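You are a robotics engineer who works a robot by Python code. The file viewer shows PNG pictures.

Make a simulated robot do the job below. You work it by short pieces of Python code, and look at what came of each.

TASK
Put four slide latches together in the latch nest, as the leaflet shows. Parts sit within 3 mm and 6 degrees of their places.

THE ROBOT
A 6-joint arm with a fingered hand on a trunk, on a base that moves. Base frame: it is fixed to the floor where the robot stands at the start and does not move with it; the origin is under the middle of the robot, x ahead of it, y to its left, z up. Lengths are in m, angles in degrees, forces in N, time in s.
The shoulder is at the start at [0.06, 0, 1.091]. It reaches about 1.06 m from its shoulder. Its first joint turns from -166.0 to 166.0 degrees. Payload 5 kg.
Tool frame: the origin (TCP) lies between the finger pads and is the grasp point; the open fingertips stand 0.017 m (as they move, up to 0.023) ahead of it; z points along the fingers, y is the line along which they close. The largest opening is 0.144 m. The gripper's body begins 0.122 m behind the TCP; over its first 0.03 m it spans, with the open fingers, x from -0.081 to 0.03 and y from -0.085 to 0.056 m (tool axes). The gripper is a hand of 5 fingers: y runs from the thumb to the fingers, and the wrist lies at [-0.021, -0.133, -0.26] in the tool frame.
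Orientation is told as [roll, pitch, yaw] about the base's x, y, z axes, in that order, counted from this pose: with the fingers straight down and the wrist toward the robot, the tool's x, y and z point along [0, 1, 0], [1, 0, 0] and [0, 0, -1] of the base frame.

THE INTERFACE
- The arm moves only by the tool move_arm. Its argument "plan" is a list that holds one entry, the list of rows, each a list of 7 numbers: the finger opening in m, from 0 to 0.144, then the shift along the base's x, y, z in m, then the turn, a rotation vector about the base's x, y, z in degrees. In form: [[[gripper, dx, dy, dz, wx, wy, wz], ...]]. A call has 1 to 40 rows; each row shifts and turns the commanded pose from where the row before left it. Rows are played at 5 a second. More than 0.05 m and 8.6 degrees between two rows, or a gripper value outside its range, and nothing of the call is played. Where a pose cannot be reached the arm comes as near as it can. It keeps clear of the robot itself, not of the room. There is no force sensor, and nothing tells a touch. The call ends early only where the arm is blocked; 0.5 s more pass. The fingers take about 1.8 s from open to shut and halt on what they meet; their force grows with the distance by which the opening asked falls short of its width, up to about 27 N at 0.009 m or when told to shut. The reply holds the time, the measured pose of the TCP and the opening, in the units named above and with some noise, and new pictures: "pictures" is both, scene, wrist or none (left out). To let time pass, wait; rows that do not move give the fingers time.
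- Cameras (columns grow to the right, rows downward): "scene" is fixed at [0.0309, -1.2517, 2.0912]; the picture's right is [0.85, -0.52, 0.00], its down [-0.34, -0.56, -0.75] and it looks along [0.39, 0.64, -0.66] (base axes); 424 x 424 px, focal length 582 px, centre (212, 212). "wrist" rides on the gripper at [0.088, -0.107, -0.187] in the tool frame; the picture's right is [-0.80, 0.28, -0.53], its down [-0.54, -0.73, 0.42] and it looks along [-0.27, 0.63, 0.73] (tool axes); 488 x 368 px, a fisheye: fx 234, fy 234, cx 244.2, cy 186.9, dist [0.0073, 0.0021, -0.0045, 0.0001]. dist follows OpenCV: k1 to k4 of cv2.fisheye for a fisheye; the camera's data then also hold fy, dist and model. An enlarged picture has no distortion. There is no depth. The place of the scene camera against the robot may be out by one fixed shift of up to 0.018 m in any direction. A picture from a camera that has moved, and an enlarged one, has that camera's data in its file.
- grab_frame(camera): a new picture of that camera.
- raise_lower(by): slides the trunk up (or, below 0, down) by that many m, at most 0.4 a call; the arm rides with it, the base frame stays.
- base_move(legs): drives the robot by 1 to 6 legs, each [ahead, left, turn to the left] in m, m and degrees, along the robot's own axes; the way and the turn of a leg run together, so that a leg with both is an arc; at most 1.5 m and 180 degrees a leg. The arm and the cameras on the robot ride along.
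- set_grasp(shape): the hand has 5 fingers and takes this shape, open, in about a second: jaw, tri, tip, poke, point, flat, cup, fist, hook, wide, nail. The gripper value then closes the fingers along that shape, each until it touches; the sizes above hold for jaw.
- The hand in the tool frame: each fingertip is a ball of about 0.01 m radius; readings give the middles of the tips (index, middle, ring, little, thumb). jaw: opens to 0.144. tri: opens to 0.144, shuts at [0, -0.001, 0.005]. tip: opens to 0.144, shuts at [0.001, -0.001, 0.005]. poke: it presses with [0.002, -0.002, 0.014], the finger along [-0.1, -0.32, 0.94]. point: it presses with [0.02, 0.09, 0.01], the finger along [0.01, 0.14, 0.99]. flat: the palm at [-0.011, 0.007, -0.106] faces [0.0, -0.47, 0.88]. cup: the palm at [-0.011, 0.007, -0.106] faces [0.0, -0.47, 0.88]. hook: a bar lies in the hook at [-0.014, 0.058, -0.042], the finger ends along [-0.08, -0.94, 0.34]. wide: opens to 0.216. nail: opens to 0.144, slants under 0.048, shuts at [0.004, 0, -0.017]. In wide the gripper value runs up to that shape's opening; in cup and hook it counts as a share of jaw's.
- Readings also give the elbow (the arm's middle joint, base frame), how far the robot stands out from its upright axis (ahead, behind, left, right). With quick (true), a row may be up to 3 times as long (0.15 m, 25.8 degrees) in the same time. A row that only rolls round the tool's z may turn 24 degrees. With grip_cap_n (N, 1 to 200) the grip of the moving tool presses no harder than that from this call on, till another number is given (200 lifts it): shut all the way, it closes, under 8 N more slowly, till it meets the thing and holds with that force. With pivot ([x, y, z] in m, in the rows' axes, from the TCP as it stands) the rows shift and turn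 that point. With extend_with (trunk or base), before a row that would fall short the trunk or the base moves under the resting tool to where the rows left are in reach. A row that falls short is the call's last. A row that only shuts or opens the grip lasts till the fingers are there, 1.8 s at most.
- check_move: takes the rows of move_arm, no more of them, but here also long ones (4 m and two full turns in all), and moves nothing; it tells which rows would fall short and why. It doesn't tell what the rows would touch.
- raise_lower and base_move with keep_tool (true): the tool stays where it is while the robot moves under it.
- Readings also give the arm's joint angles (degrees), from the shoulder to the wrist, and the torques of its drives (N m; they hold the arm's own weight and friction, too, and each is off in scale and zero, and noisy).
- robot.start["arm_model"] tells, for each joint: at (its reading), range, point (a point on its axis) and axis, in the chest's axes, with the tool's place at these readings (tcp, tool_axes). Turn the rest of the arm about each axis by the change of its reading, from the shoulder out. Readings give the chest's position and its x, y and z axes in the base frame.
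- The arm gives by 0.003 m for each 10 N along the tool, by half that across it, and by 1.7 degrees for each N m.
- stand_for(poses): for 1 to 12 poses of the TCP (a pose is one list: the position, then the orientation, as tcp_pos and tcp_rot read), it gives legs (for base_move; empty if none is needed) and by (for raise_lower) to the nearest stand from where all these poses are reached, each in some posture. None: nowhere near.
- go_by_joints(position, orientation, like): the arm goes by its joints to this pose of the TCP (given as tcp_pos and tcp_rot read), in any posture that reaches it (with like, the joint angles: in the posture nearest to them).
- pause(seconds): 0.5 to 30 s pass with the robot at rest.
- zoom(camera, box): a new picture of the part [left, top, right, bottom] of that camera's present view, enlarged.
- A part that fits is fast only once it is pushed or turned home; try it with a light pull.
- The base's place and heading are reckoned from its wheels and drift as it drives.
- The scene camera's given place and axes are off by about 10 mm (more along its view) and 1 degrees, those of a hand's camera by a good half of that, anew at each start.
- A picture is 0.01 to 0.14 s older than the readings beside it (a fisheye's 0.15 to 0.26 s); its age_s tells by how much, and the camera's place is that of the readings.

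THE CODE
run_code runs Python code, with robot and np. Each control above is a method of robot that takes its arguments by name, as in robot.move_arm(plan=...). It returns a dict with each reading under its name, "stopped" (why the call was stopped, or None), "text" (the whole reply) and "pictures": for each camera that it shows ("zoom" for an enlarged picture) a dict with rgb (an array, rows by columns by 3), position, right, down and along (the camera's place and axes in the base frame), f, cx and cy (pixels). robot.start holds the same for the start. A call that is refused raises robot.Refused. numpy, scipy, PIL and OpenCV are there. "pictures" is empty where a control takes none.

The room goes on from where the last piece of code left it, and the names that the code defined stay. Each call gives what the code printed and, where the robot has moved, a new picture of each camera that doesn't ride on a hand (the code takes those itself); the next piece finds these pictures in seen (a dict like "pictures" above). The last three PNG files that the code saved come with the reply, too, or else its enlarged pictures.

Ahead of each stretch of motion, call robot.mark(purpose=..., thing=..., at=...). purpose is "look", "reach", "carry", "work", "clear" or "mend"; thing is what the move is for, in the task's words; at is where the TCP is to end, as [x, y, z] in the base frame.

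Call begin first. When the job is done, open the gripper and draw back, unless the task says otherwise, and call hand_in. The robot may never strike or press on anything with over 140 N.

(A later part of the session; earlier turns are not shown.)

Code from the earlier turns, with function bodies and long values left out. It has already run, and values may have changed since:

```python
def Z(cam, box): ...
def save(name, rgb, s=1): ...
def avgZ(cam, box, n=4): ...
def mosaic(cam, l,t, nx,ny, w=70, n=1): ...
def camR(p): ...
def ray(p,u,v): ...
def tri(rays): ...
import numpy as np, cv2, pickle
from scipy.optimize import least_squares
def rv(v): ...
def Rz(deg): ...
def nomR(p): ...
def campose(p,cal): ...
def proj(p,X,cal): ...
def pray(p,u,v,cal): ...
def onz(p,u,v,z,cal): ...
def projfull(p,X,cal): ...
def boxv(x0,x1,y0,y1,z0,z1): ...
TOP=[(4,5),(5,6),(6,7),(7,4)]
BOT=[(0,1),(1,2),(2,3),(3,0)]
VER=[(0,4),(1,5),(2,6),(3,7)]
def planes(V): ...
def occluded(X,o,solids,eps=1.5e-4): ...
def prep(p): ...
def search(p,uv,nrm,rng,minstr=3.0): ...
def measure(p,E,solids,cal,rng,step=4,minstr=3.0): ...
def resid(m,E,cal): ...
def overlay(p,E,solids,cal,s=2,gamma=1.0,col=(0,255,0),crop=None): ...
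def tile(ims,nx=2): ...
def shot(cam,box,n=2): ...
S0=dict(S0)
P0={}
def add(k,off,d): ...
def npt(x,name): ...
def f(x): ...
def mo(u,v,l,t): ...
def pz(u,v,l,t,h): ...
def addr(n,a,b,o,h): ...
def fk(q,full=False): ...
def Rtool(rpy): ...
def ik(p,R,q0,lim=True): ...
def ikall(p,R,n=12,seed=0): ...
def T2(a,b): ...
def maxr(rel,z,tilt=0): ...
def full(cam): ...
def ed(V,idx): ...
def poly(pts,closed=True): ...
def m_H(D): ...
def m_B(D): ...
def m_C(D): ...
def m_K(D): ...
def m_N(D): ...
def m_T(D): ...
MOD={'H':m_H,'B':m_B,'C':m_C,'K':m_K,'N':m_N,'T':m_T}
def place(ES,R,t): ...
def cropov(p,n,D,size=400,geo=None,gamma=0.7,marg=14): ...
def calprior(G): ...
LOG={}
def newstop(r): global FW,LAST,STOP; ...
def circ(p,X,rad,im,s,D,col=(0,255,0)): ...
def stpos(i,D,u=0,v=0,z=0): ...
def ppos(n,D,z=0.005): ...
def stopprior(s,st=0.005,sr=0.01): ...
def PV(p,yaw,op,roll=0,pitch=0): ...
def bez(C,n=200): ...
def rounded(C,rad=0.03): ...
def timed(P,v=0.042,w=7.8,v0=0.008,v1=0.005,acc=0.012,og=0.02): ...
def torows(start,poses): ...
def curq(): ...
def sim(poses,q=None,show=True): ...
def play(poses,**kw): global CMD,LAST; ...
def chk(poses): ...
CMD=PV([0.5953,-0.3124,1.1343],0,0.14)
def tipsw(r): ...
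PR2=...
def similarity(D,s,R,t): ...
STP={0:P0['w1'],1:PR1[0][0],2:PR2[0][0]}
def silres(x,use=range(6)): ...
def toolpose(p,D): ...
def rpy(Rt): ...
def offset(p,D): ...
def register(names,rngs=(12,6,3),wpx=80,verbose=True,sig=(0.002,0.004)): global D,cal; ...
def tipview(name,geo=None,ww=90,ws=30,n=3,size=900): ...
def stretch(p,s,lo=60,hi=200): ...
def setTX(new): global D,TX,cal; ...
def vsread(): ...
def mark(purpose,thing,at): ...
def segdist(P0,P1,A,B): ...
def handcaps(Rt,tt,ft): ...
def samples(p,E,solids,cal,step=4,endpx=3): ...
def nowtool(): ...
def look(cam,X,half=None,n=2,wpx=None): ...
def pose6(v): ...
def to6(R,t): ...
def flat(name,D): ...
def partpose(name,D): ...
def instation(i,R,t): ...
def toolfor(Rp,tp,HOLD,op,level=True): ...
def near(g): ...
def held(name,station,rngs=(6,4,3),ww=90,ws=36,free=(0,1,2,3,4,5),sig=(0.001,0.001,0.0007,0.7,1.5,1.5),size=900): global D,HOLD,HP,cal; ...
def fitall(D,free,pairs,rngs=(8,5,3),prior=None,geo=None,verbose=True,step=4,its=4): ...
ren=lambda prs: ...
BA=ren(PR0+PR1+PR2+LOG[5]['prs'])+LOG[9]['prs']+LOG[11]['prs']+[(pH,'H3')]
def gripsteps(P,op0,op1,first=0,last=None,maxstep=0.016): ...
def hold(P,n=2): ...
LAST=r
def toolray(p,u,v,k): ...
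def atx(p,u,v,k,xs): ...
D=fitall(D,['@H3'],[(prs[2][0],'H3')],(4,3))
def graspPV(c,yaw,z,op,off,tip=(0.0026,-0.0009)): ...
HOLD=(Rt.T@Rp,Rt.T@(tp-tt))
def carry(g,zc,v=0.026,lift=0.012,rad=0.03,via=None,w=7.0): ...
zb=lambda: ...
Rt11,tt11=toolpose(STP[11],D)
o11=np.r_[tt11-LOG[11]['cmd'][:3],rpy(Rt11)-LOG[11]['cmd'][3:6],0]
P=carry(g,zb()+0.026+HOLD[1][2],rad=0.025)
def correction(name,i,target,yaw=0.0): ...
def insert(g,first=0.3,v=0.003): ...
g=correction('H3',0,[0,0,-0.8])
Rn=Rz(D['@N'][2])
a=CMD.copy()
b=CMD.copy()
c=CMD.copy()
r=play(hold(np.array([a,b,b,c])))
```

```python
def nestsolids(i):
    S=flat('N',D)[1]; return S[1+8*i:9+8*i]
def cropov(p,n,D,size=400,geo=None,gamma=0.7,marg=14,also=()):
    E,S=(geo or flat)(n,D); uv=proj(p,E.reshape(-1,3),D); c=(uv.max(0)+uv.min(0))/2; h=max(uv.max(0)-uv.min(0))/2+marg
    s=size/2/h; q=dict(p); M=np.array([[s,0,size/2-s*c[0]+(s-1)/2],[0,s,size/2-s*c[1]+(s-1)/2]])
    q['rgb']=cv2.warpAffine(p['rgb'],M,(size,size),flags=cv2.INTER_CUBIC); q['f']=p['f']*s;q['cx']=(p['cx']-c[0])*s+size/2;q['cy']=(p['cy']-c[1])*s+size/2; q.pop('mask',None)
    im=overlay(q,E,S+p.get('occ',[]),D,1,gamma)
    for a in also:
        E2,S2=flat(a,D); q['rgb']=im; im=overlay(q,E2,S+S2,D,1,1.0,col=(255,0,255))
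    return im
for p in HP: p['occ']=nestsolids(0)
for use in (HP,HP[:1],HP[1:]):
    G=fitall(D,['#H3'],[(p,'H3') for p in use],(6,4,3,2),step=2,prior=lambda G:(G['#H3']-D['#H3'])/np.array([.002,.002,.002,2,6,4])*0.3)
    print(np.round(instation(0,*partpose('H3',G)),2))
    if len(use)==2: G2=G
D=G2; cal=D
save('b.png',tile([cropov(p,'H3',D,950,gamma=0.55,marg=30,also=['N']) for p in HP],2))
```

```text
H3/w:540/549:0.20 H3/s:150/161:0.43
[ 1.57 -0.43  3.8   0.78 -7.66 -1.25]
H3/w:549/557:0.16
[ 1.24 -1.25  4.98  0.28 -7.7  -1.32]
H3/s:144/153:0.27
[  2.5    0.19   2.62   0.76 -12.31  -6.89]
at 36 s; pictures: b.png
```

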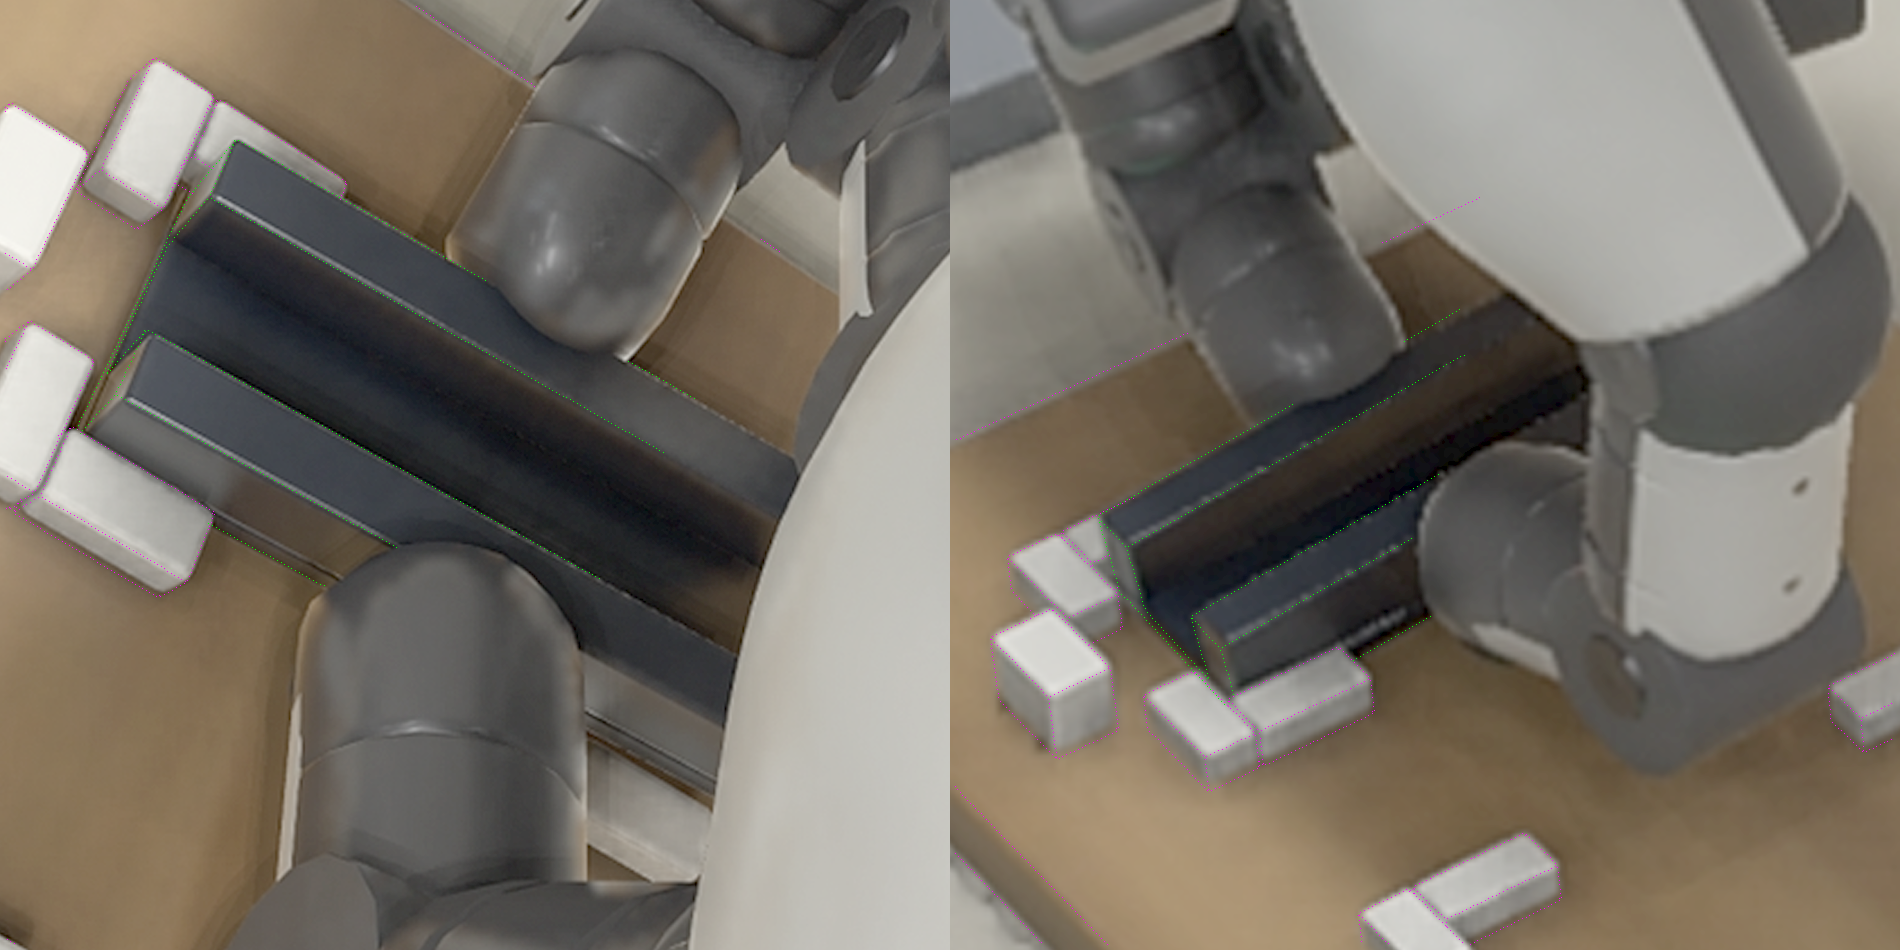

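```python
def m_N(D):
    P,bl,bw,bt,h,hs=D['N']; s0,s1,v0,v1,r0,r1,rw,g0,g1,gv0,gv1,t0,t1,tw=D['Nb']; hr,hq,q0,q1,w0,w1=D['Nc']
    V=boxv(-bl/2,bl/2,-bw/2,bw/2,-bt,0); S=[V]; E=ed(V,TOP+VER+BOT)
    for i in range(4):
        o=np.array([0,(1.5-i)*P,0])
        for b in [boxv(q0,q1,w0,w1,0,hq),boxv(q0,q1,-w1,-w0,0,hq),boxv(-s1,-s0,v0,v1,0,h),boxv(-s1,-s0,-v1,-v0,0,h),boxv(r0,r1,-rw,rw,0,hr),boxv(g0,g1,gv0,gv1,0,h),boxv(g0,g1,-gv1,-gv0,0,h),boxv(t0,t1,-tw,tw,0,hs)]:
            S.append(b+o); E+=ed(b+o,TOP+VER+BOT)
    return np.array(E),S
MOD['N']=m_N
D['Nc']=np.r_[D['N'][4],D['N'][4],D['Nb'][:4]]
NP=[(p,n) for p,n in BA if n=='N']+[(p,n) for s in (12,13) for p,n in LOG[s]['prs'] if n=='N']
G=fitall(D,[('N',[4,5]),'Nb','Nc'],NP,(6,4,3,2),step=4)
print(G['N']*1000,G['Nb']*1000,G['Nc']*1000)
p1=LOG[12]['prs'][0][0]; p2=LOG[11]['prs'][1][0]
save('a.png',tile([overlay(p,*flat('N',G),G,2,0.8,col=(255,0,255)) for p in (p1,p2)],2))
```

```text
N/w:639/642:0.13 N/w:882/883:0.16 N/w:279/280:0.12 N/s:572/617:0.23 N/s:691/714:0.23 N/s:152/152:0.13 N/w:863/874:0.23 N/w:1012/1021:0.20 N/w:907/926:0.21 N/w:920/947:0.30 N/w:970/985:0.37 N/w:1073/1076:0.30 N/w:424/440:0.26 N/w:674/678:0.51 N/w:812/815:0.23 N/w:844/876:0.32 N/w:973/1012:0.28 N/w:730/759:0.47 N/w:967/1006:0.38
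[ 70.     118.9769 298.9991  10.9343   4.7918   8.7672] [ 18.6076  32.6931  13.5434  19.9419  32.6988  40.0155   9.8861 -38.9693 -32.6654   7.5684  19.9375 -48.8776 -41.3281   5.9058] [ 4.6814  4.8009 18.6589 32.4446 13.5505 19.9291]
at 36 s; pictures: a.png
```

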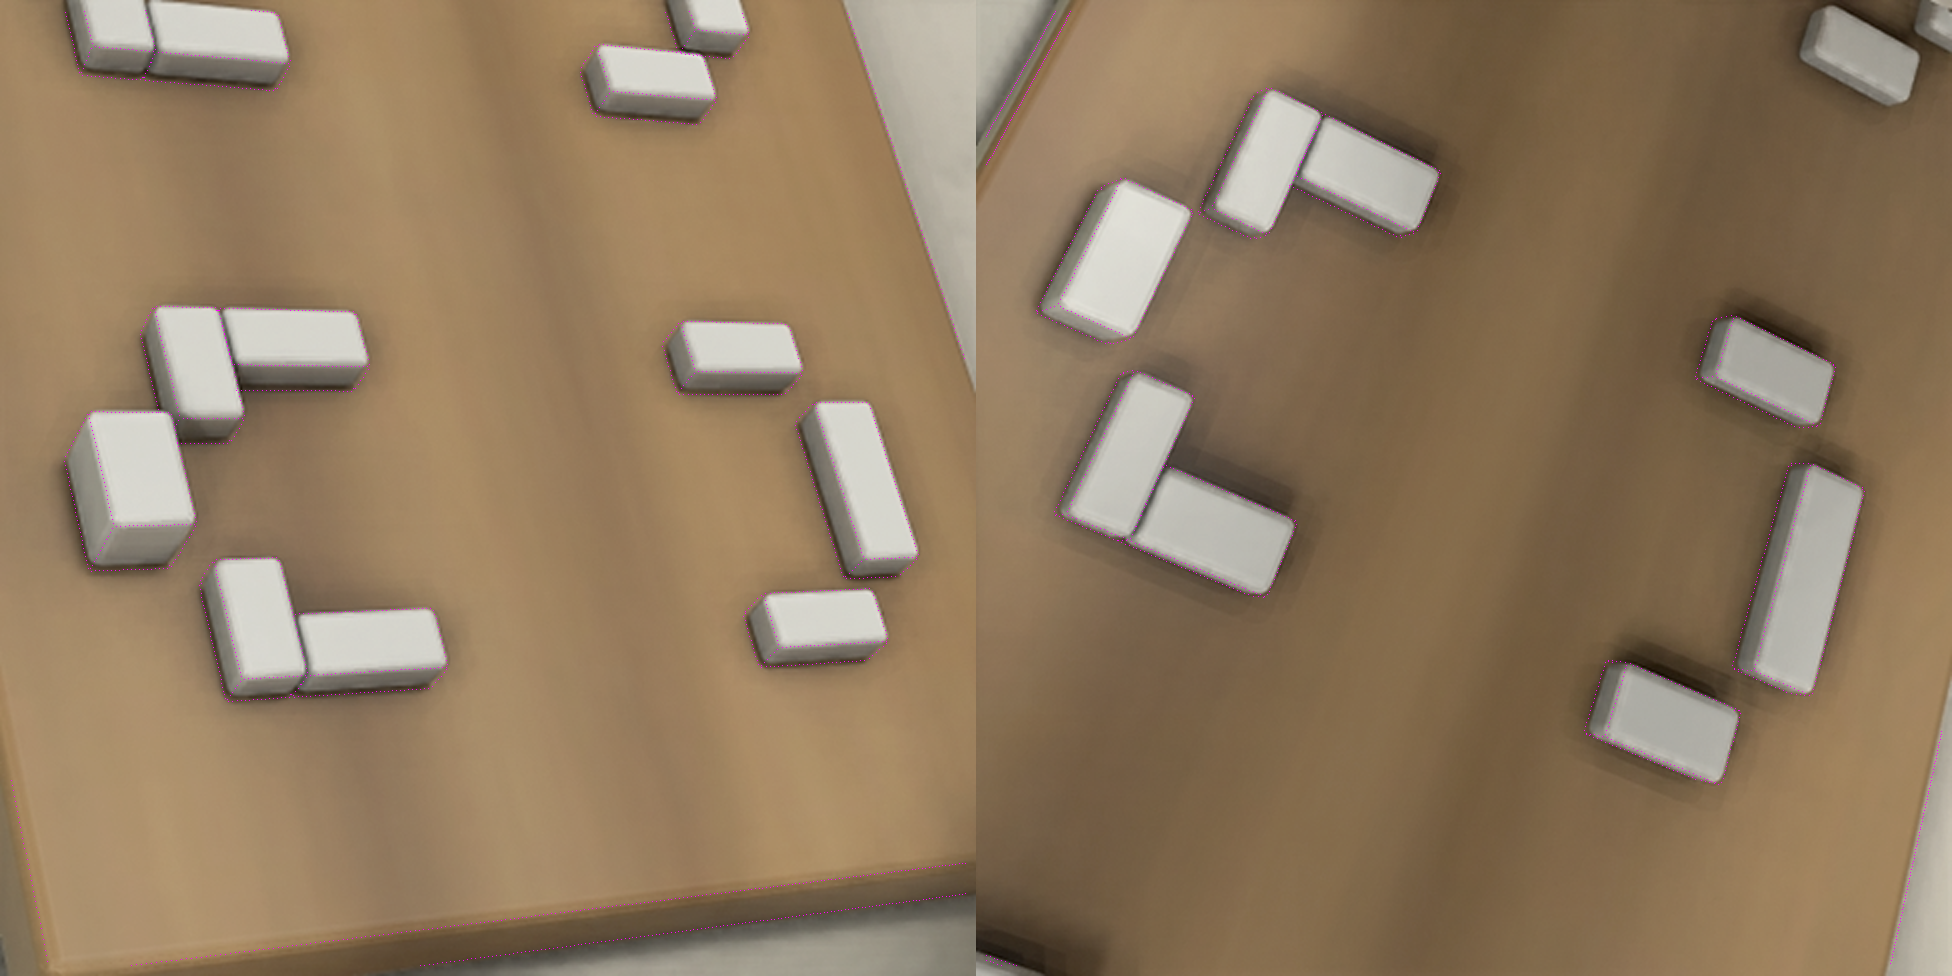

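```python
D=G; cal=D
Z1=look('wrist',stpos(0,D,u=-27,z=0.006),wpx=50,n=6); Z2=look('wrist',stpos(0,D,u=0.018,v=-0.008,z=0.006),wpx=50,n=6)
Z1=look('wrist',stpos(0,D,u=-0.027,z=0.006),wpx=50,n=6)
for p in (Z1,Z2): p['occ']=nestsolids(0)
res={}
for pit in (-4.3,-5.5,-6.6,-7.7,-9):
    G=dict(D); v=D['#H3'].copy(); v[2]=zb()+0.0319*np.sin(np.radians(-pit)); v[4]=pit; G['#H3']=v
    G=fitall(G,[('#H3',[0,1,3,5])],[(p,'H3') for p in HP+[Z1]],(8,4,3),step=2)
    print(pit,np.round(instation(0,*partpose('H3',G)),2)); res[pit]=G
save('a.png',tile([overlay(p,flat('H3',res[pit])[0],flat('H3',res[pit])[1]+p['occ'],D,1.9,0.5) for pit in (-5.5,-7.7) for p in (Z1,Z2)],2))
```

```text
H3/w:540/542:0.27 H3/s:148/157:0.44 H3/w:741/751:0.38
-4.3 [ 1.36  0.4   2.39  0.73 -4.3   0.55]
H3/w:543/546:0.25 H3/s:151/158:0.40 H3/w:744/753:0.42
-5.5 [ 1.45 -0.    3.06  0.63 -5.5  -0.07]
H3/w:545/548:0.28 H3/s:151/159:0.46 H3/w:749/758:0.56
-6.6 [ 1.49 -0.39  3.67  0.56 -6.6  -0.74]
H3/w:553/556:0.19 H3/s:152/163:0.58 H3/w:740/765:0.38
-7.7 [ 1.42 -0.78  4.27  0.49 -7.7  -1.39]
H3/w:558/563:0.24 H3/s:154/164:0.67 H3/w:734/772:0.47
-9 [ 1.36 -1.27  4.99  0.35 -9.   -2.25]
at 36 s; pictures: a.png
```

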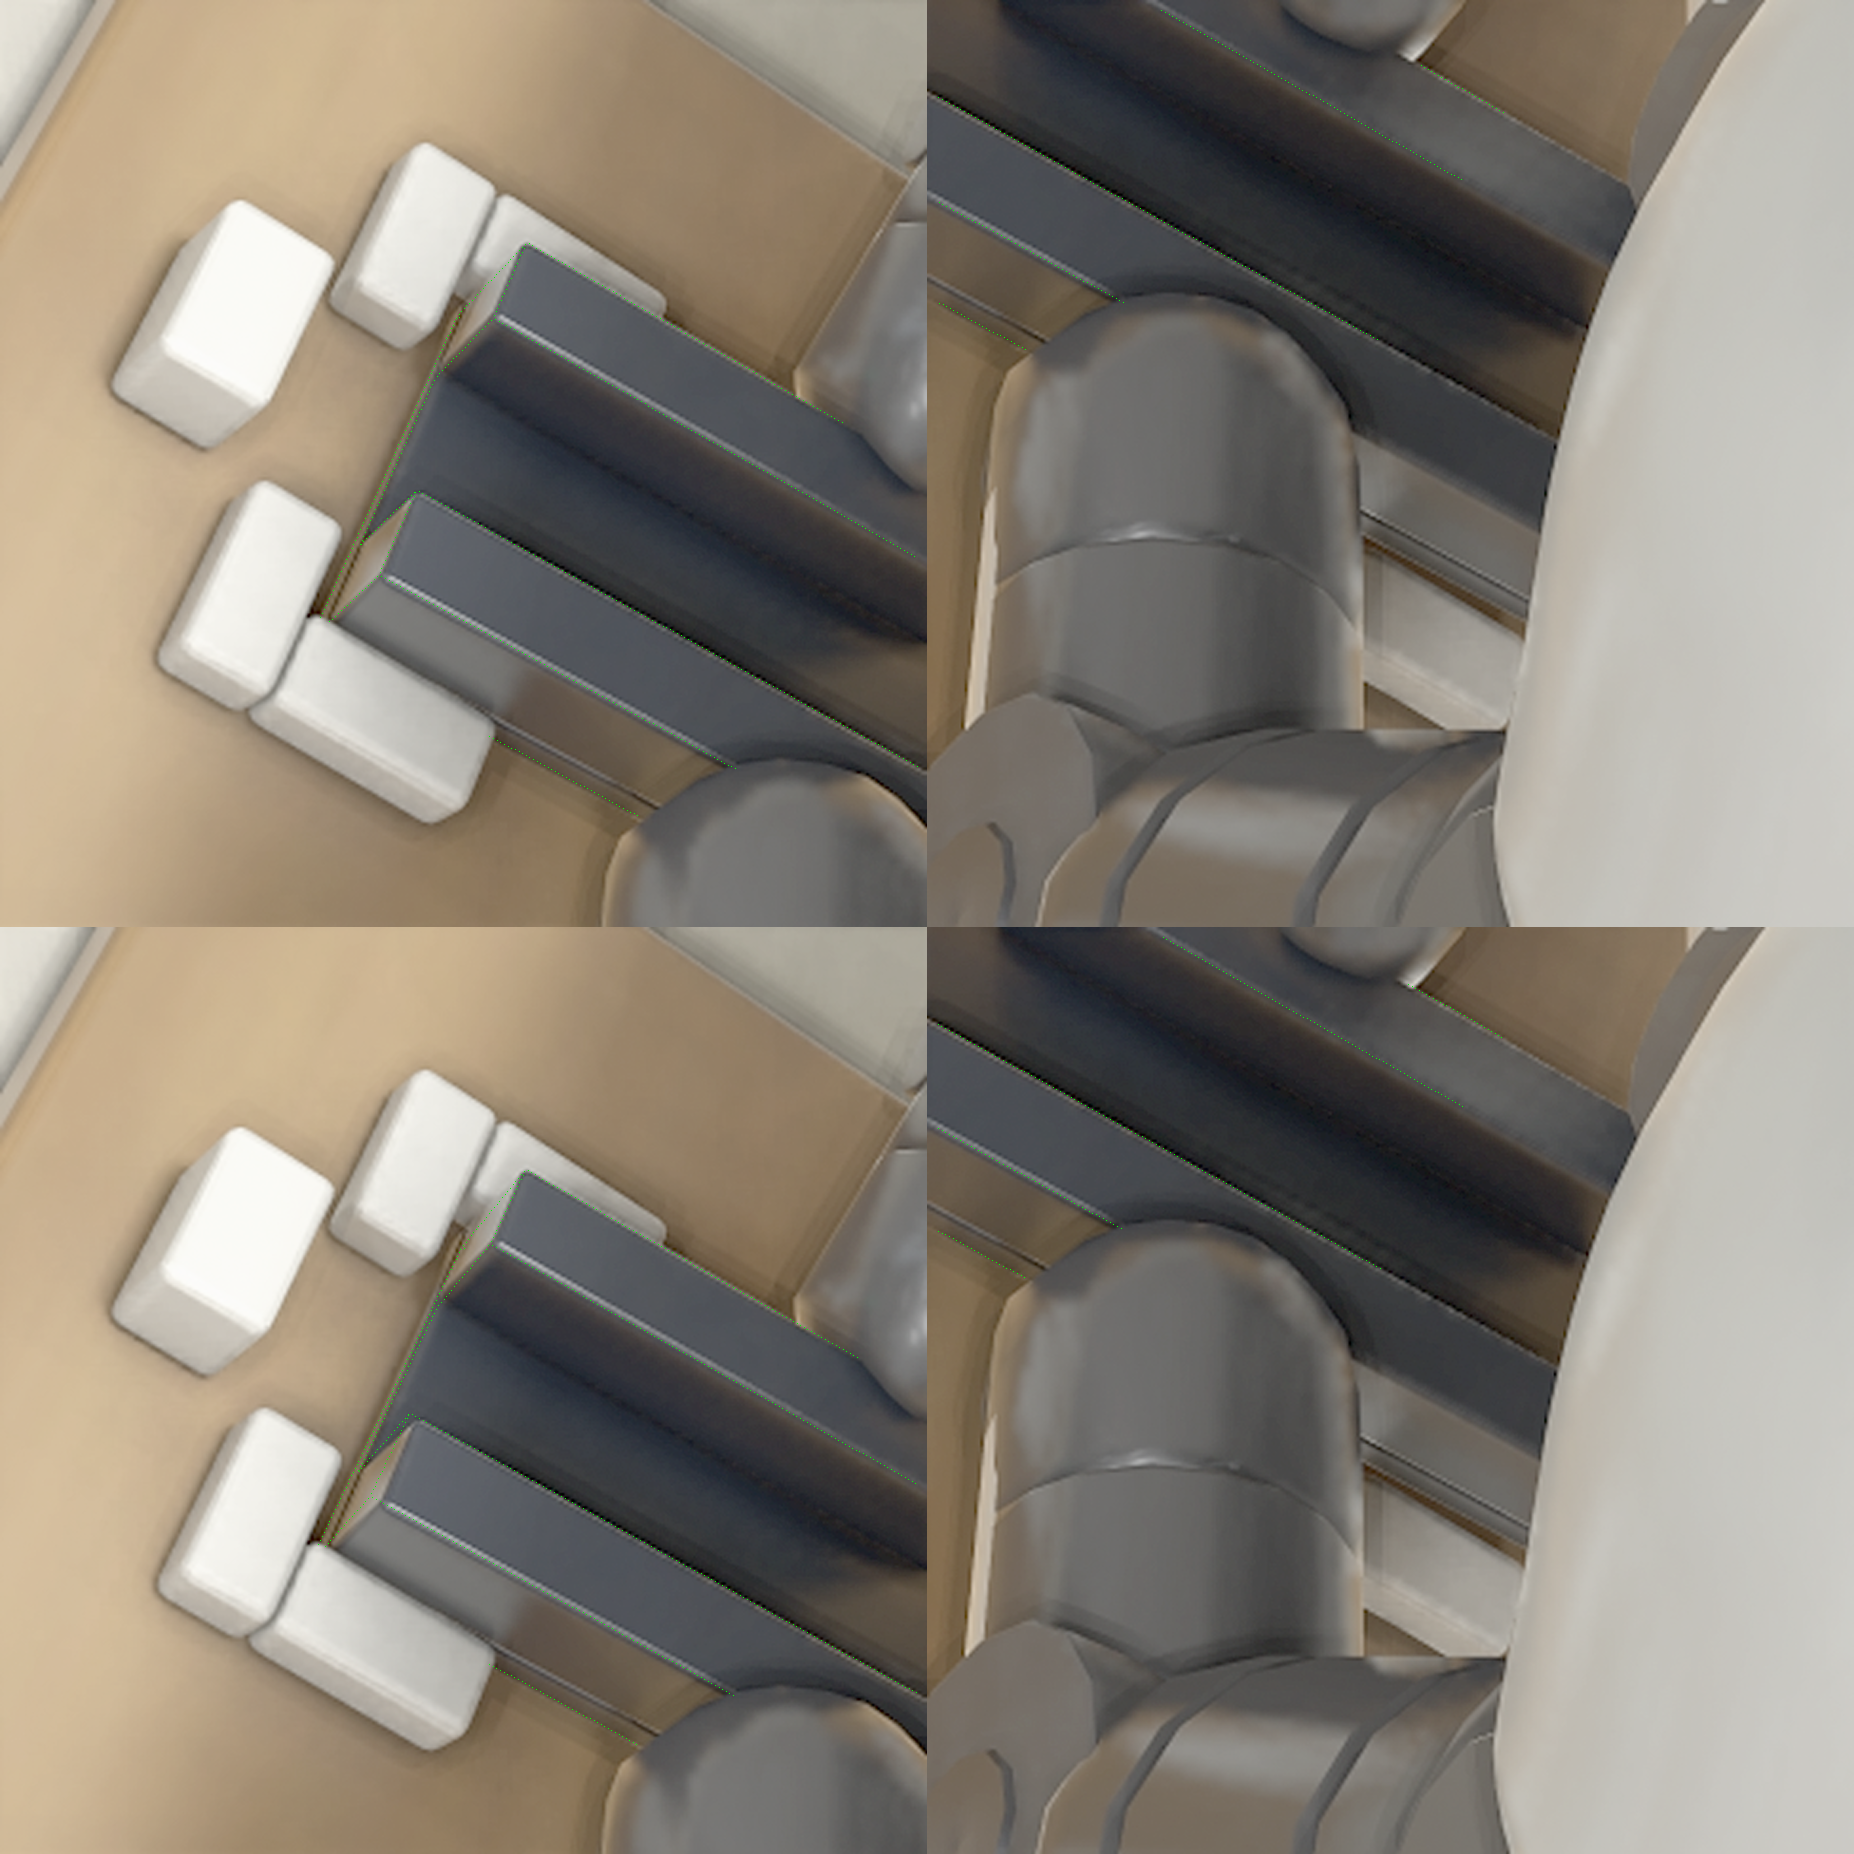

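```python
D['#H3']=res[-4.3]['#H3'].copy(); cal=D
def rel(u=0,v=0,z=0,yaw=0,op=None,base=None):
    g=(CMD if base is None else base).copy(); g[:3]+=Rz(D['@N'][2])@np.array([u,v,z])/1000; g[5]+=yaw
    if op is not None: g[6]=op
    return g
P=np.array([rel(0,-.2,1.8,-.2),rel(0,-.4,3.4,-.4),rel(0,-.4,3.4,-.4),rel(.3,-.4,1.7,-.4),rel(.6,-.4,0,-.4)])
r=play(hold(P)); print(r['joint torques']); newstop(r)
prs,off=register([('N',1),('N',2),'T','C2'],(8,4,3))
def held(name,station,rngs=(6,4,3),ww=90,free=(0,1,2,3,4,5),sig=(0.001,0.001,0.0007,0.7,1.5,1.5),size=900,v0=None,occ=(),also=('N',),wz=0.006):
    global D,cal,HOLD,HP
    Rt,tt=nowtool()
    if v0 is None: v0=to6(Rt@HOLD[0],tt+Rt@HOLD[1])
    D['#'+name]=v0.copy()
    c=v0[:3]+[0,0,wz]
    HP=[look('wrist',c,wpx=ww,n=3),look('scene',c,wpx=70,n=4)]
    for p in HP: p['occ']=(nestsolids(station) if station is not None else [])+[s for o in occ for s in flat(o,D)[1]]
    pr=lambda G:(G['#'+name]-v0)/np.array(sig)*1.5
    D=fitall(D,[('#'+name,list(free))],[(p,name) for p in HP],rngs,prior=pr,step=3); cal=D
    Rp,tp=partpose(name,D); print('change',np.round((D['#'+name]-v0)*[1000,1000,1000,1,1,1],2))
    HOLD=(Rt.T@Rp,Rt.T@(tp-tt))
    if station is not None: print('in station',np.round(instation(station,Rp,tp),2))
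    save('b.png',tile([cropov(p,name,D,size,gamma=0.6,marg=40,also=also) for p in HP],2))
held('H3',0,rngs=(8,4,3),v0=np.r_[stpos(0,D),0,0,D['@N'][2]],sig=(0.001,0.001,0.001,0.7,2,1))
```

```text
t 37.6 tcp-cmd mm [-0.   0.4  0.8] rot [ 0.4 -0.2 -0.1] open 0.021 tips [0.0036, 0.0194, -0.0163] [0.0033, -0.0225, -0.0183]
[1.48, -14.06, 0.03, -9.14, 0.61, 1.24, -0.16]
stop 19 tcp [0.5526, 0.0656, 0.8551] [0.4, -0.2, 96.2] open 0.021 cam in tool [  85.8046 -106.7471 -187.4793]
N/w:611/657:0.38 N/w:669/671:0.23 T/w:497/497:0.33 C2/w:316/318:0.27
stopcorr [-0.5  0.2  0.8 -2.8  0.3 -0.4] true-cmd [ 1.49  0.98  1.66  0.31 -0.17 -0.1 ]
H3/w:328/340:0.21 H3/s:90/96:0.35
change [-0.4   0.15  0.58  0.07 -0.4   0.21]
in station [-0.39  0.2   0.58  0.07 -0.4   0.21]
at 38 s; pictures: scene, b.png
```

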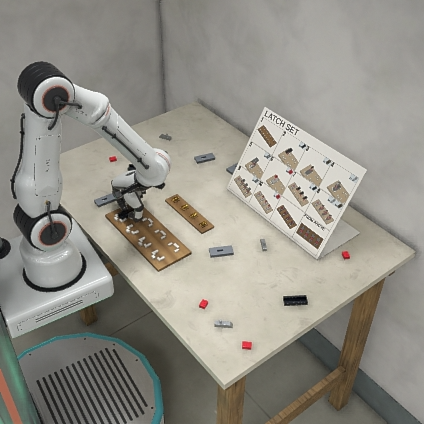

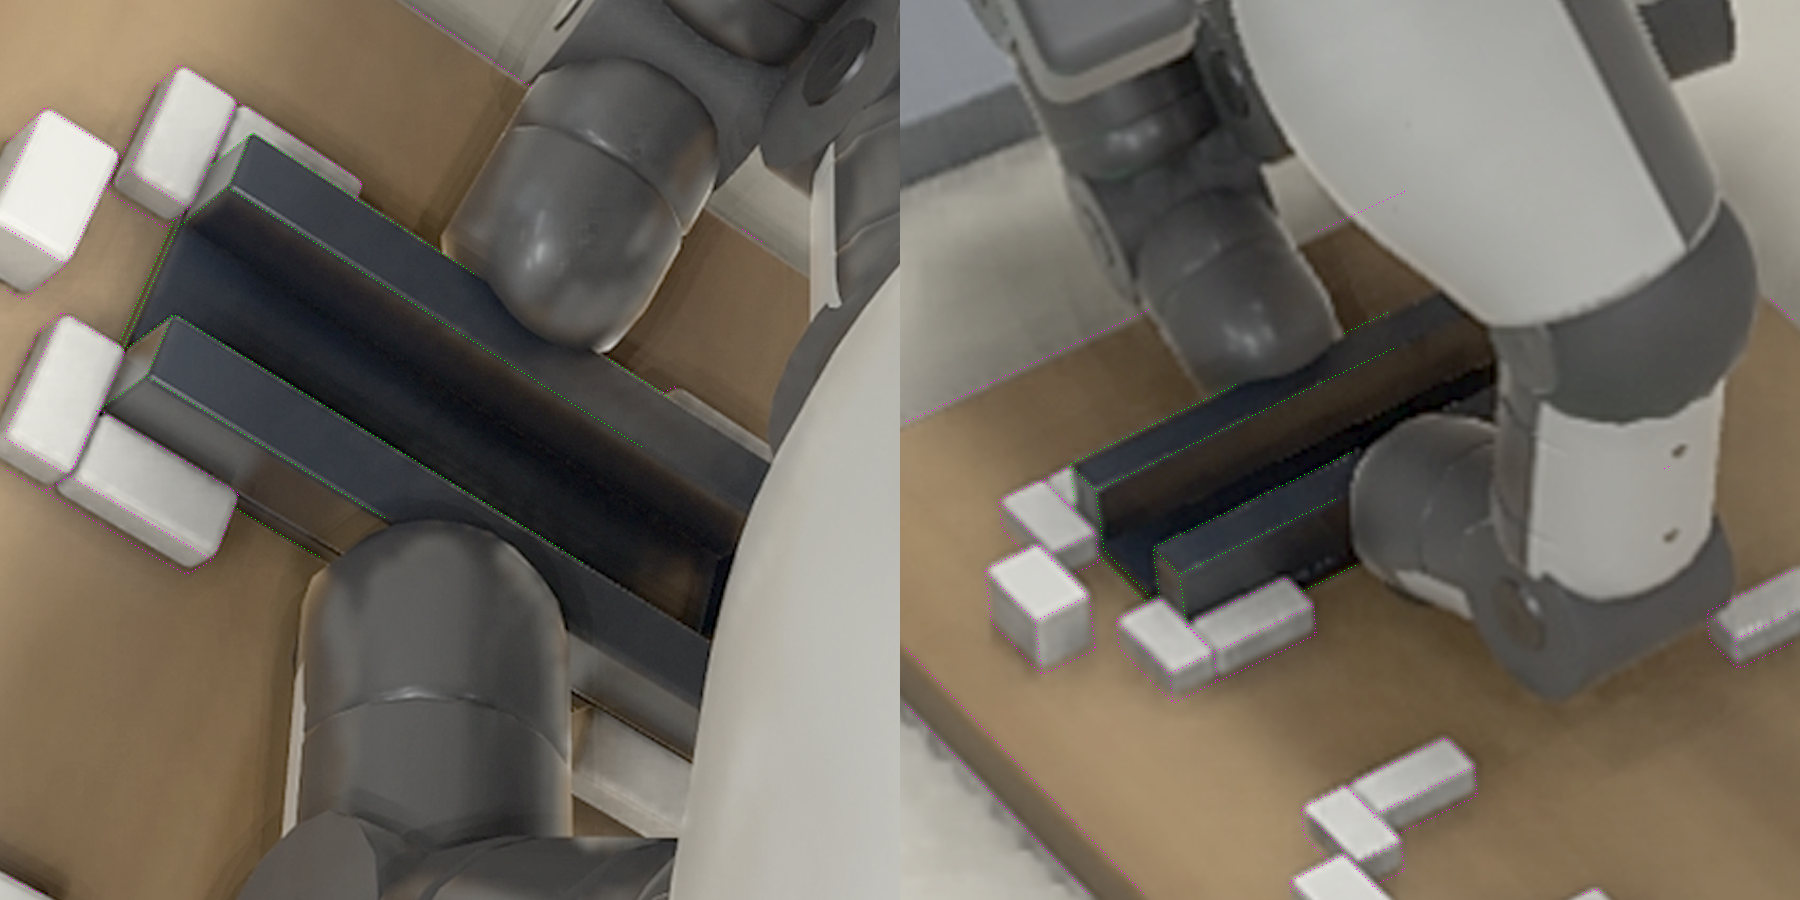

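```python
lib6=r'''
def goldmask(p):
    if 'gold' not in p:
        a=cv2.GaussianBlur(p['rgb'].astype(np.float32),(0,0),0.8)
        m=(a[...,2]<0.46*a[...,1])&(a[...,1]>0.68*a[...,0])&(a[...,1]>45)&(a[...,0]>a[...,1])
        p['gold']=cv2.morphologyEx(m.astype(np.uint8),cv2.MORPH_OPEN,np.ones((2,2),np.uint8))>0
    return p['gold']
TH=np.linspace(0,2*np.pi,48,endpoint=False)
def cylpts(c,yaw,L,R,pitch=0):
    ring=np.c_[np.zeros(48),R*np.cos(TH),R*np.sin(TH)]
    return np.r_[ring+[L/2,0,0],ring-[L/2,0,0]]@(Rz(yaw)@rv([0,np.radians(pitch),0])).T+c
DIRS=np.c_[np.cos(TH),np.sin(TH)]
def springobs(p,c,yaw,L,R,D,grow=12):
    uv=proj(p,cylpts(c,yaw,L,R),D); reg=np.zeros(p['rgb'].shape[:2],np.uint8)
    cv2.fillConvexPoly(reg,cv2.convexHull(uv.astype(np.int32)),1); reg=cv2.dilate(reg,np.ones((2*grow+1,2*grow+1),np.uint8))
    v,u=np.nonzero(goldmask(p)&(reg>0))
    if len(u)<30: return None
    s=np.sort(np.c_[u+.5,v+.5]@DIRS.T,0); return s[-2]
def springres(p,h,c,yaw,L,R,D,pitch=0): return (proj(p,cylpts(c,yaw,L,R,pitch),D)@DIRS.T).max(0)-h
def springov(p,c,yaw,L,R,D,size=450,gamma=0.7,pitch=0,marg=25):
    uv=proj(p,cylpts(c,yaw,L,R,pitch),D); m=(uv.max(0)+uv.min(0))/2; h=max(uv.max(0)-uv.min(0))/2+marg; s=size/2/h
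    M=np.array([[s,0,size/2-s*m[0]+(s-1)/2],[0,s,size/2-s*m[1]+(s-1)/2]])
    im=cv2.warpAffine((255*(p['rgb']/255.)**gamma).astype(np.uint8),M,(size,size),flags=cv2.INTER_CUBIC)
    for u,v in (uv-m)*s+size/2: cv2.circle(im,(int(u),int(v)),1,(0,255,0),-1)
    return im
'''
open('lib6.py','w').write(lib6); exec(lib6)
def traypos(j,D,u=0,v=0,z=0): return ppos('T',D,D['T'][2]+z)+Rz(D['@T'][2])@np.array([u,(1.5-j)*0.05+v,0])
TP=[p for s in (11,12,16) for p,n in LOG[s]['prs'] if n=='T']+[P0['s3'],PR2[6][0]]
aT=D['@T'][2]
ob=[]
for p in TP:
    for j in range(4):
        c=traypos(j,D,z=0.0055); uv=proj(p,c,D)[0]
        if 45<uv.min() and uv.max()<p['rgb'].shape[0]-45 and not (p['stop']==12 and j==3):
            h=springobs(p,c,aT,0.02,0.0055,D)
            if h is not None: ob.append((p,j,h))
def f(x): return np.concatenate([springres(p,h,traypos(j,D,x[3+2*j],x[4+2*j],x[2]),aT,x[0],x[1],D) for p,j,h in ob])
so=least_squares(f,np.r_[0.02,0.0055,0.0055,np.zeros(8)],loss='soft_l1',x_scale=0.001); x=so.x; print(x*1000,np.median(np.abs(so.fun)))
save('a.png',tile([springov(p,traypos(j,D,x[3+2*j],x[4+2*j],x[2]),aT,x[0],x[1],D,380) for p,j,h in ob],5))
```

```text
[18.2525  4.9991  6.3887  0.4753 -0.2486  0.3394 -0.3686  0.4189 -0.3115  0.4203 -0.5318] 0.9695891774133258
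at 38 s; pictures: a.png
```

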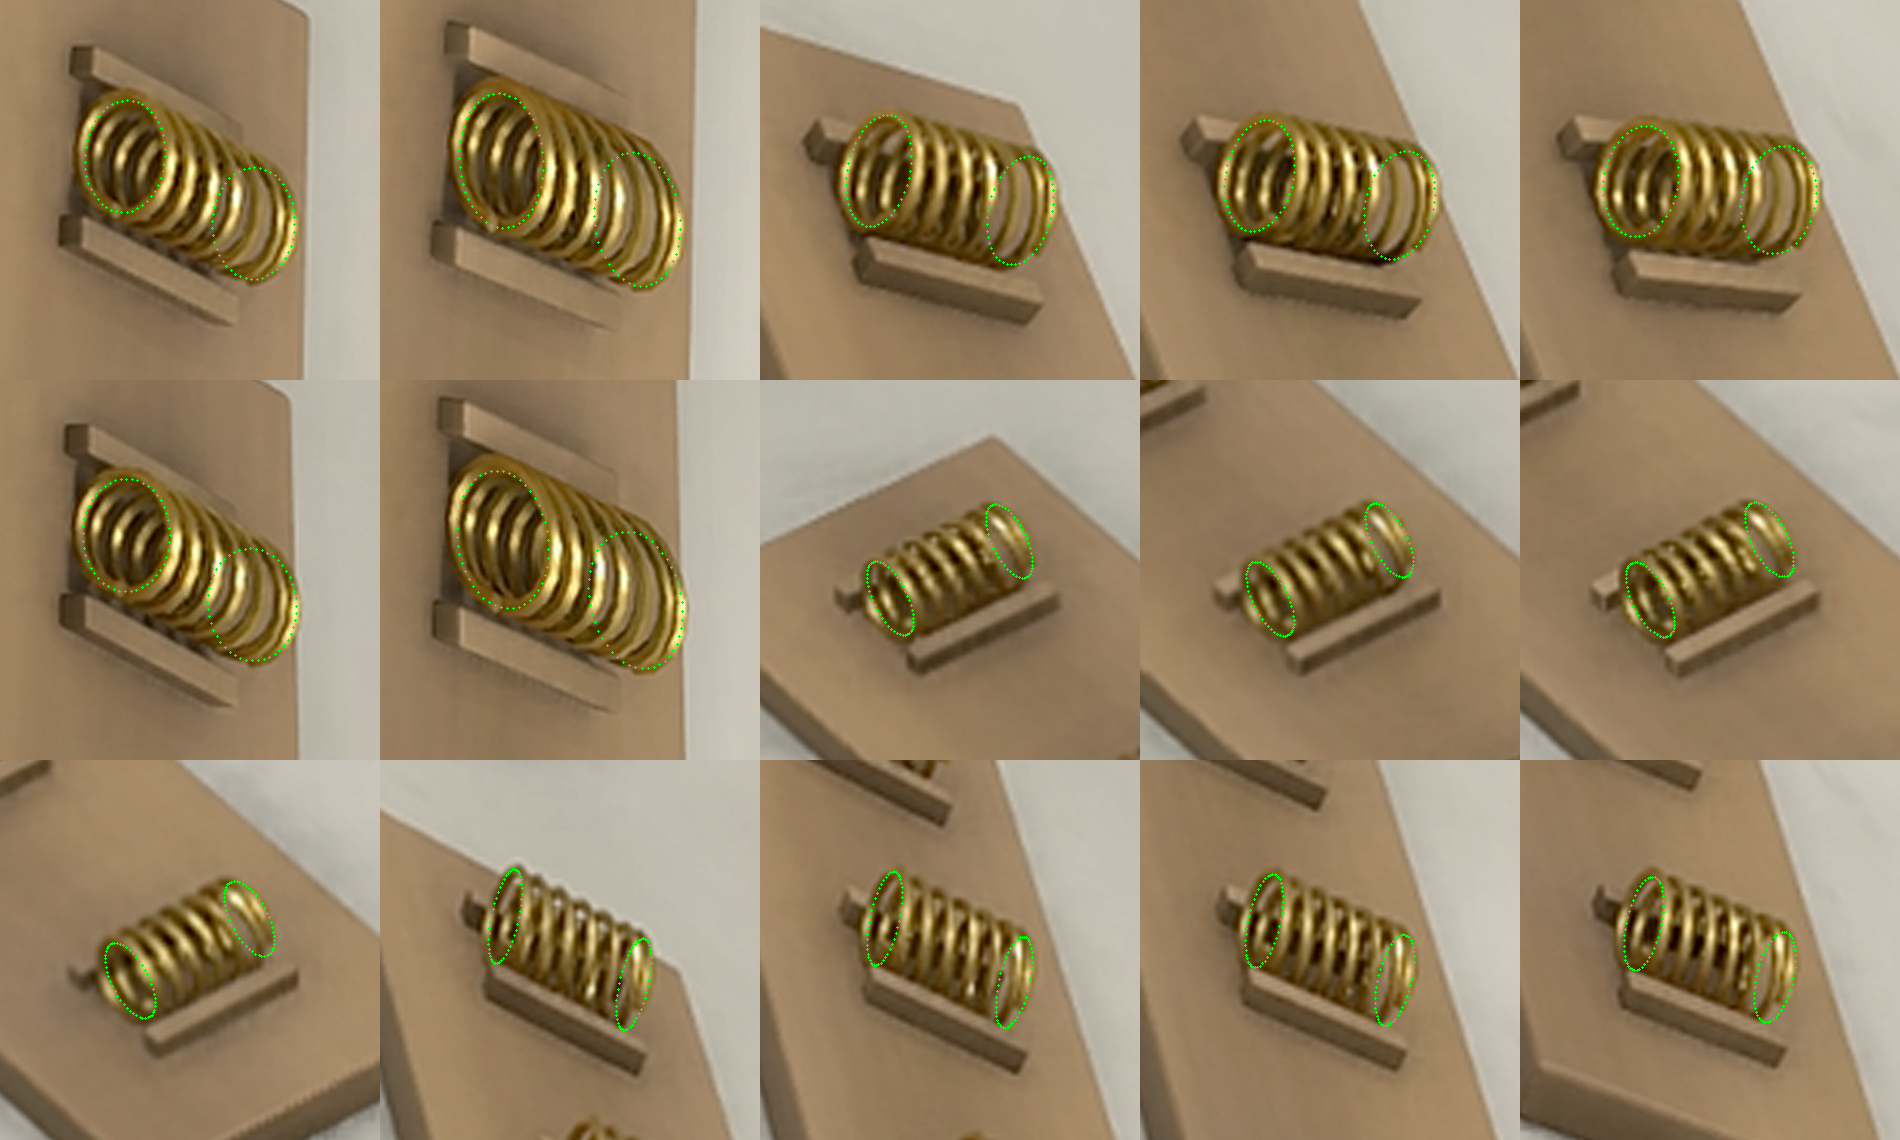

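```python
Rt,tt=nowtool(); tips=tt+np.array(LAST['fingertips'])@Rt.T
Iw=look('wrist',tips[0],wpx=36,n=8); Is=look('scene',tips[0],wpx=12,n=12); Ts=look('scene',tips[4]+[0.003,-0.008,0],wpx=18,n=12);Tw=look('wrist',tips[4],wpx=44,n=8)
save('a.png',tile([stretch(Iw,900/488,10,170),stretch(Is,900/424,10,170),stretch(Tw,900/488,10,170),stretch(Ts,900/424,10,190)],2))
print(Rt.T@(np.array(S0['position'])-tt)/np.linalg.norm(np.array(S0['position'])-tt))
```

```text
[ 0.3557 -0.6647 -0.657 ]
at 38 s; pictures: a.png
```

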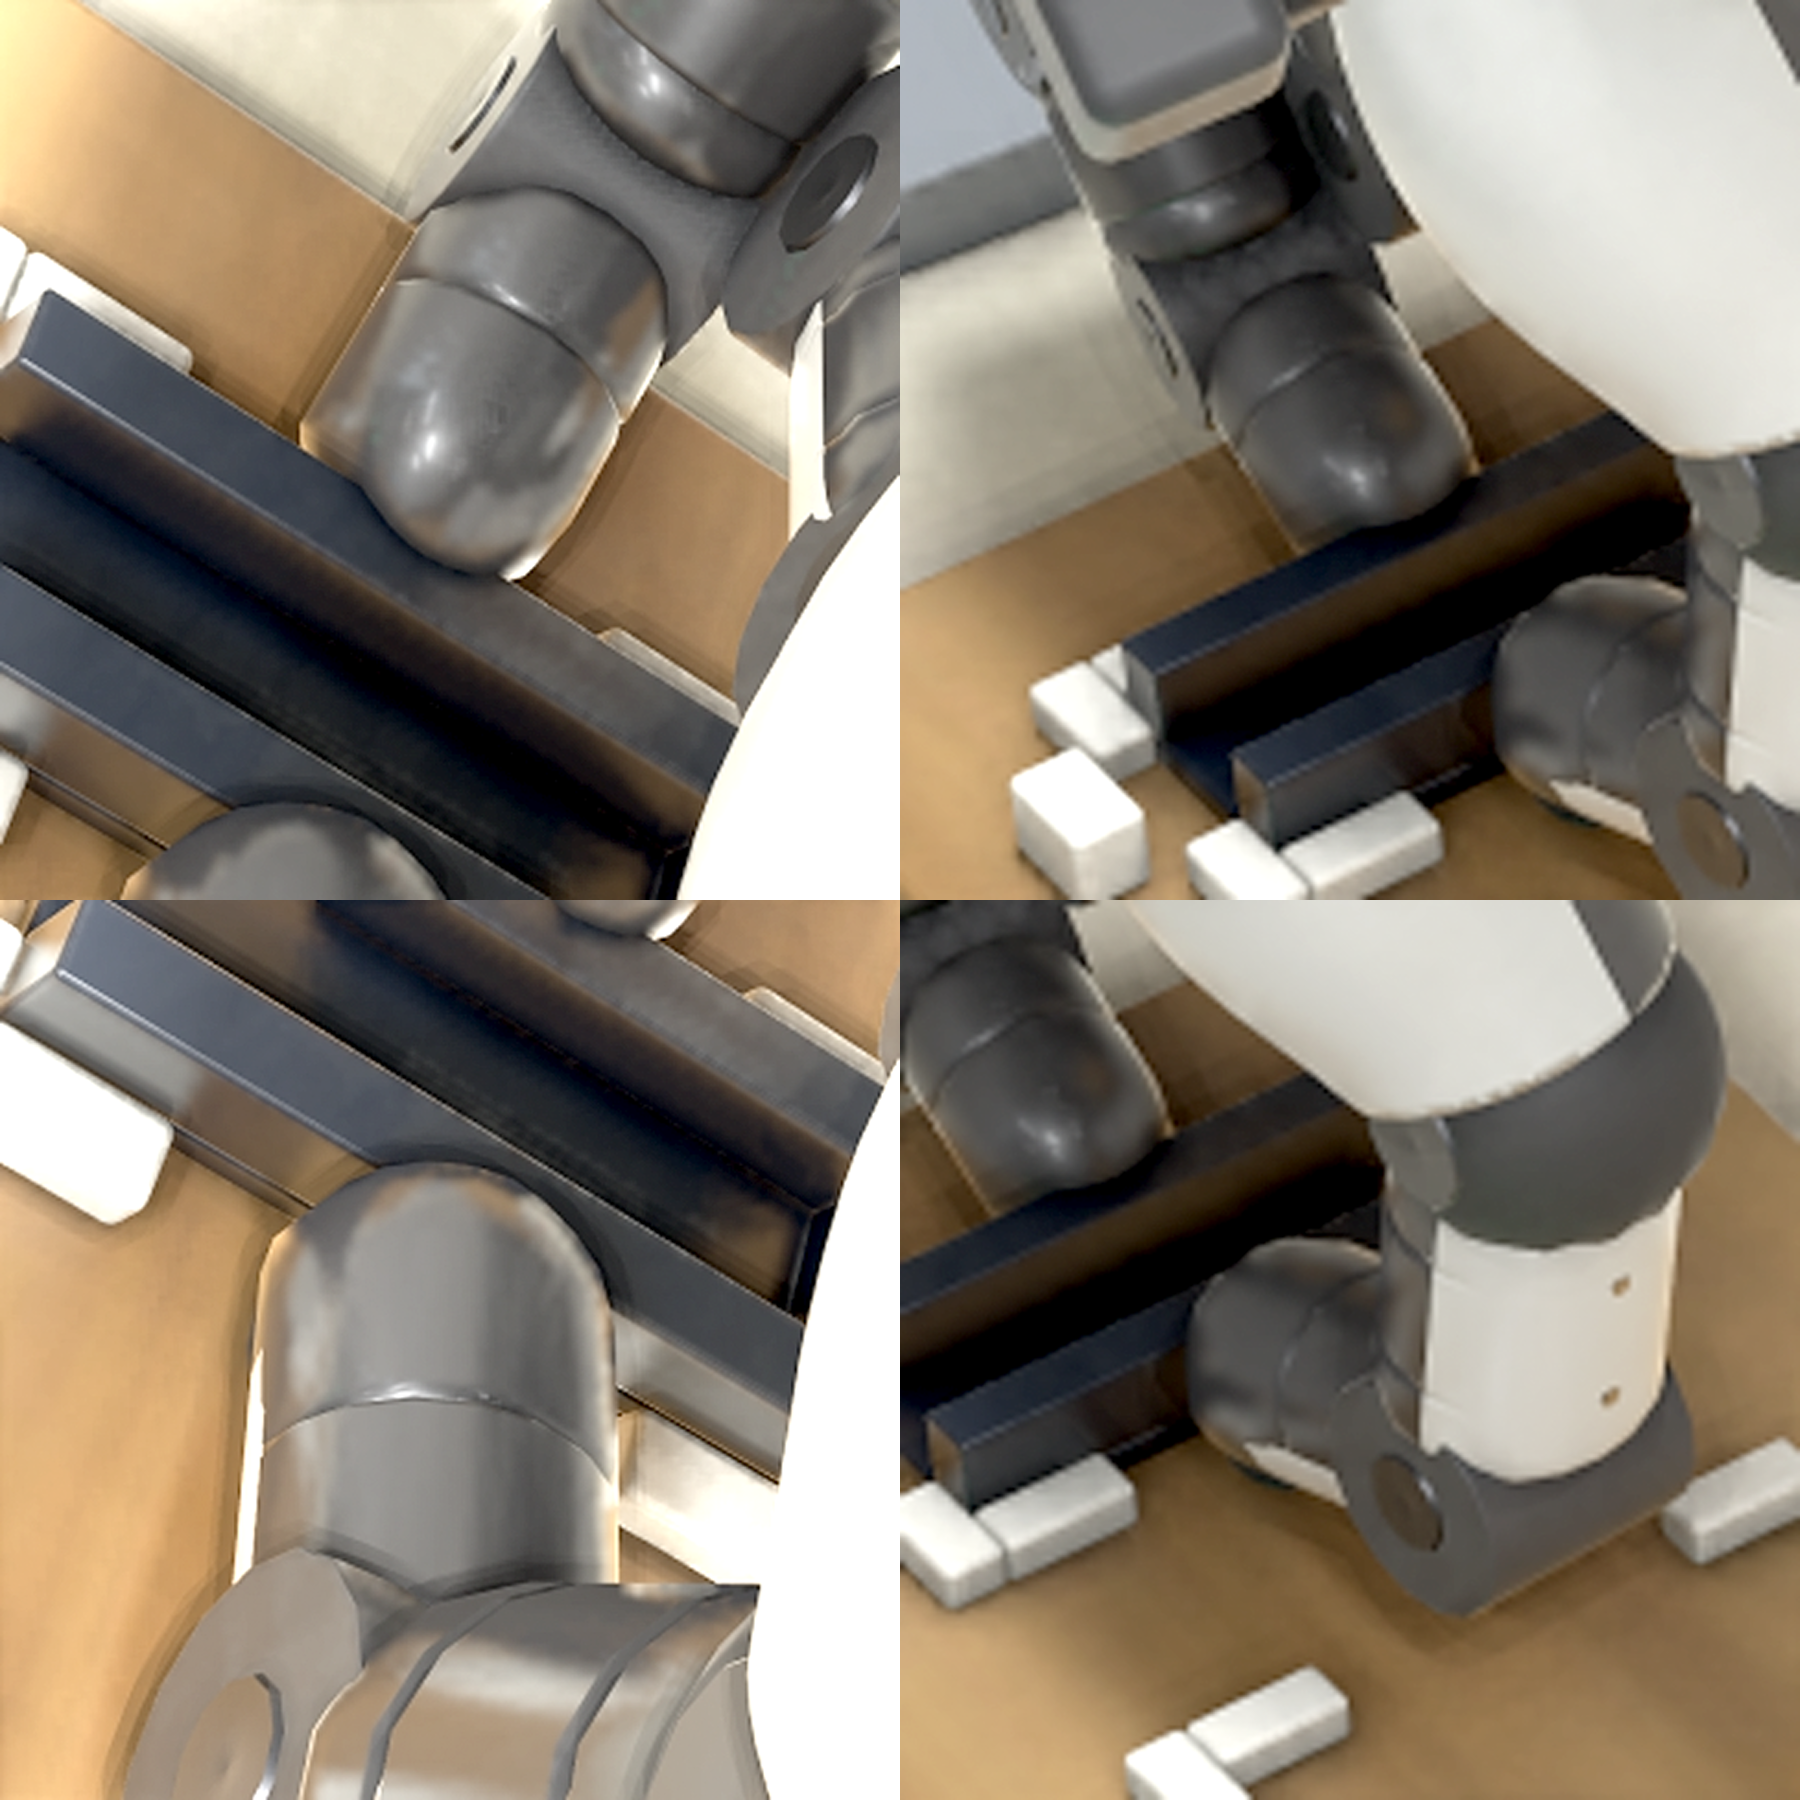

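```python
k=488/900; Rp,tp=partpose('H3',D); ztop=tp[2]+D['H'][2]
pts=np.array([onz(Iw,u*k,v*k,ztop,D) for u,v in [(358,487),(372,503),(385,520),(410,548),(450,568),(490,577),(515,579)]])
q=(pts-tp)@Rp*1000; print(q)
so=least_squares(lambda x:np.hypot(q[:,0]-x[0],q[:,1]-x[1])-x[2],[0,19,8]); print(so.x,so.fun)
print('model tips in part frame',(tips[[0,4]]-tp)@Rp*1000)
for zz in (10,12,14,16):
    print(zz,[np.round((onz(p,u*kk,v*kk,tp[2]+zz/1000,D)-tp)@Rp*1000,1) for p,u,v,kk in [(Iw,445,455,k),(Tw,435,1340-900,k),(Ts,1290-900,1345-900,424/900)]])
```

```text
[[-6.505  12.5362 11.8009]
 [-5.1571 12.0549 11.792 ]
 [-3.8552 11.4615 11.7836]
 [-1.4595 10.6403 11.7678]
 [ 1.8249 11.0184 11.7442]
 [ 4.8992 12.1603 11.7212]
 [ 6.7624 13.1345 11.7068]]
[-0.2674 22.1427 11.3546] [ 0.0994 -0.1442 -0.0869  0.2094 -0.0352 -0.1145  0.072 ]
model tips in part frame [[ -0.2072  19.9614  11.6669]
 [  0.0859 -21.9423  13.5894]]
10 [array([-0.3, 20. , 10. ]), array([  0.7, -20.2,  10. ]), array([  0.6, -17.5,  10. ])]
12 [array([-1.2, 18.5, 12. ]), array([ -0.3, -21.2,  12. ]), array([ -0.5, -19.5,  12. ])]
14 [array([-2.2, 17.1, 14. ]), array([ -1.2, -22.2,  14. ]), array([ -1.6, -21.6,  14. ])]
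16 [array([-3.1, 15.6, 16. ]), array([ -2.2, -23.2,  16. ]), array([ -2.6, -23.6,  16. ])]
at 38 s; pictures: none, as the robot has not moved
```

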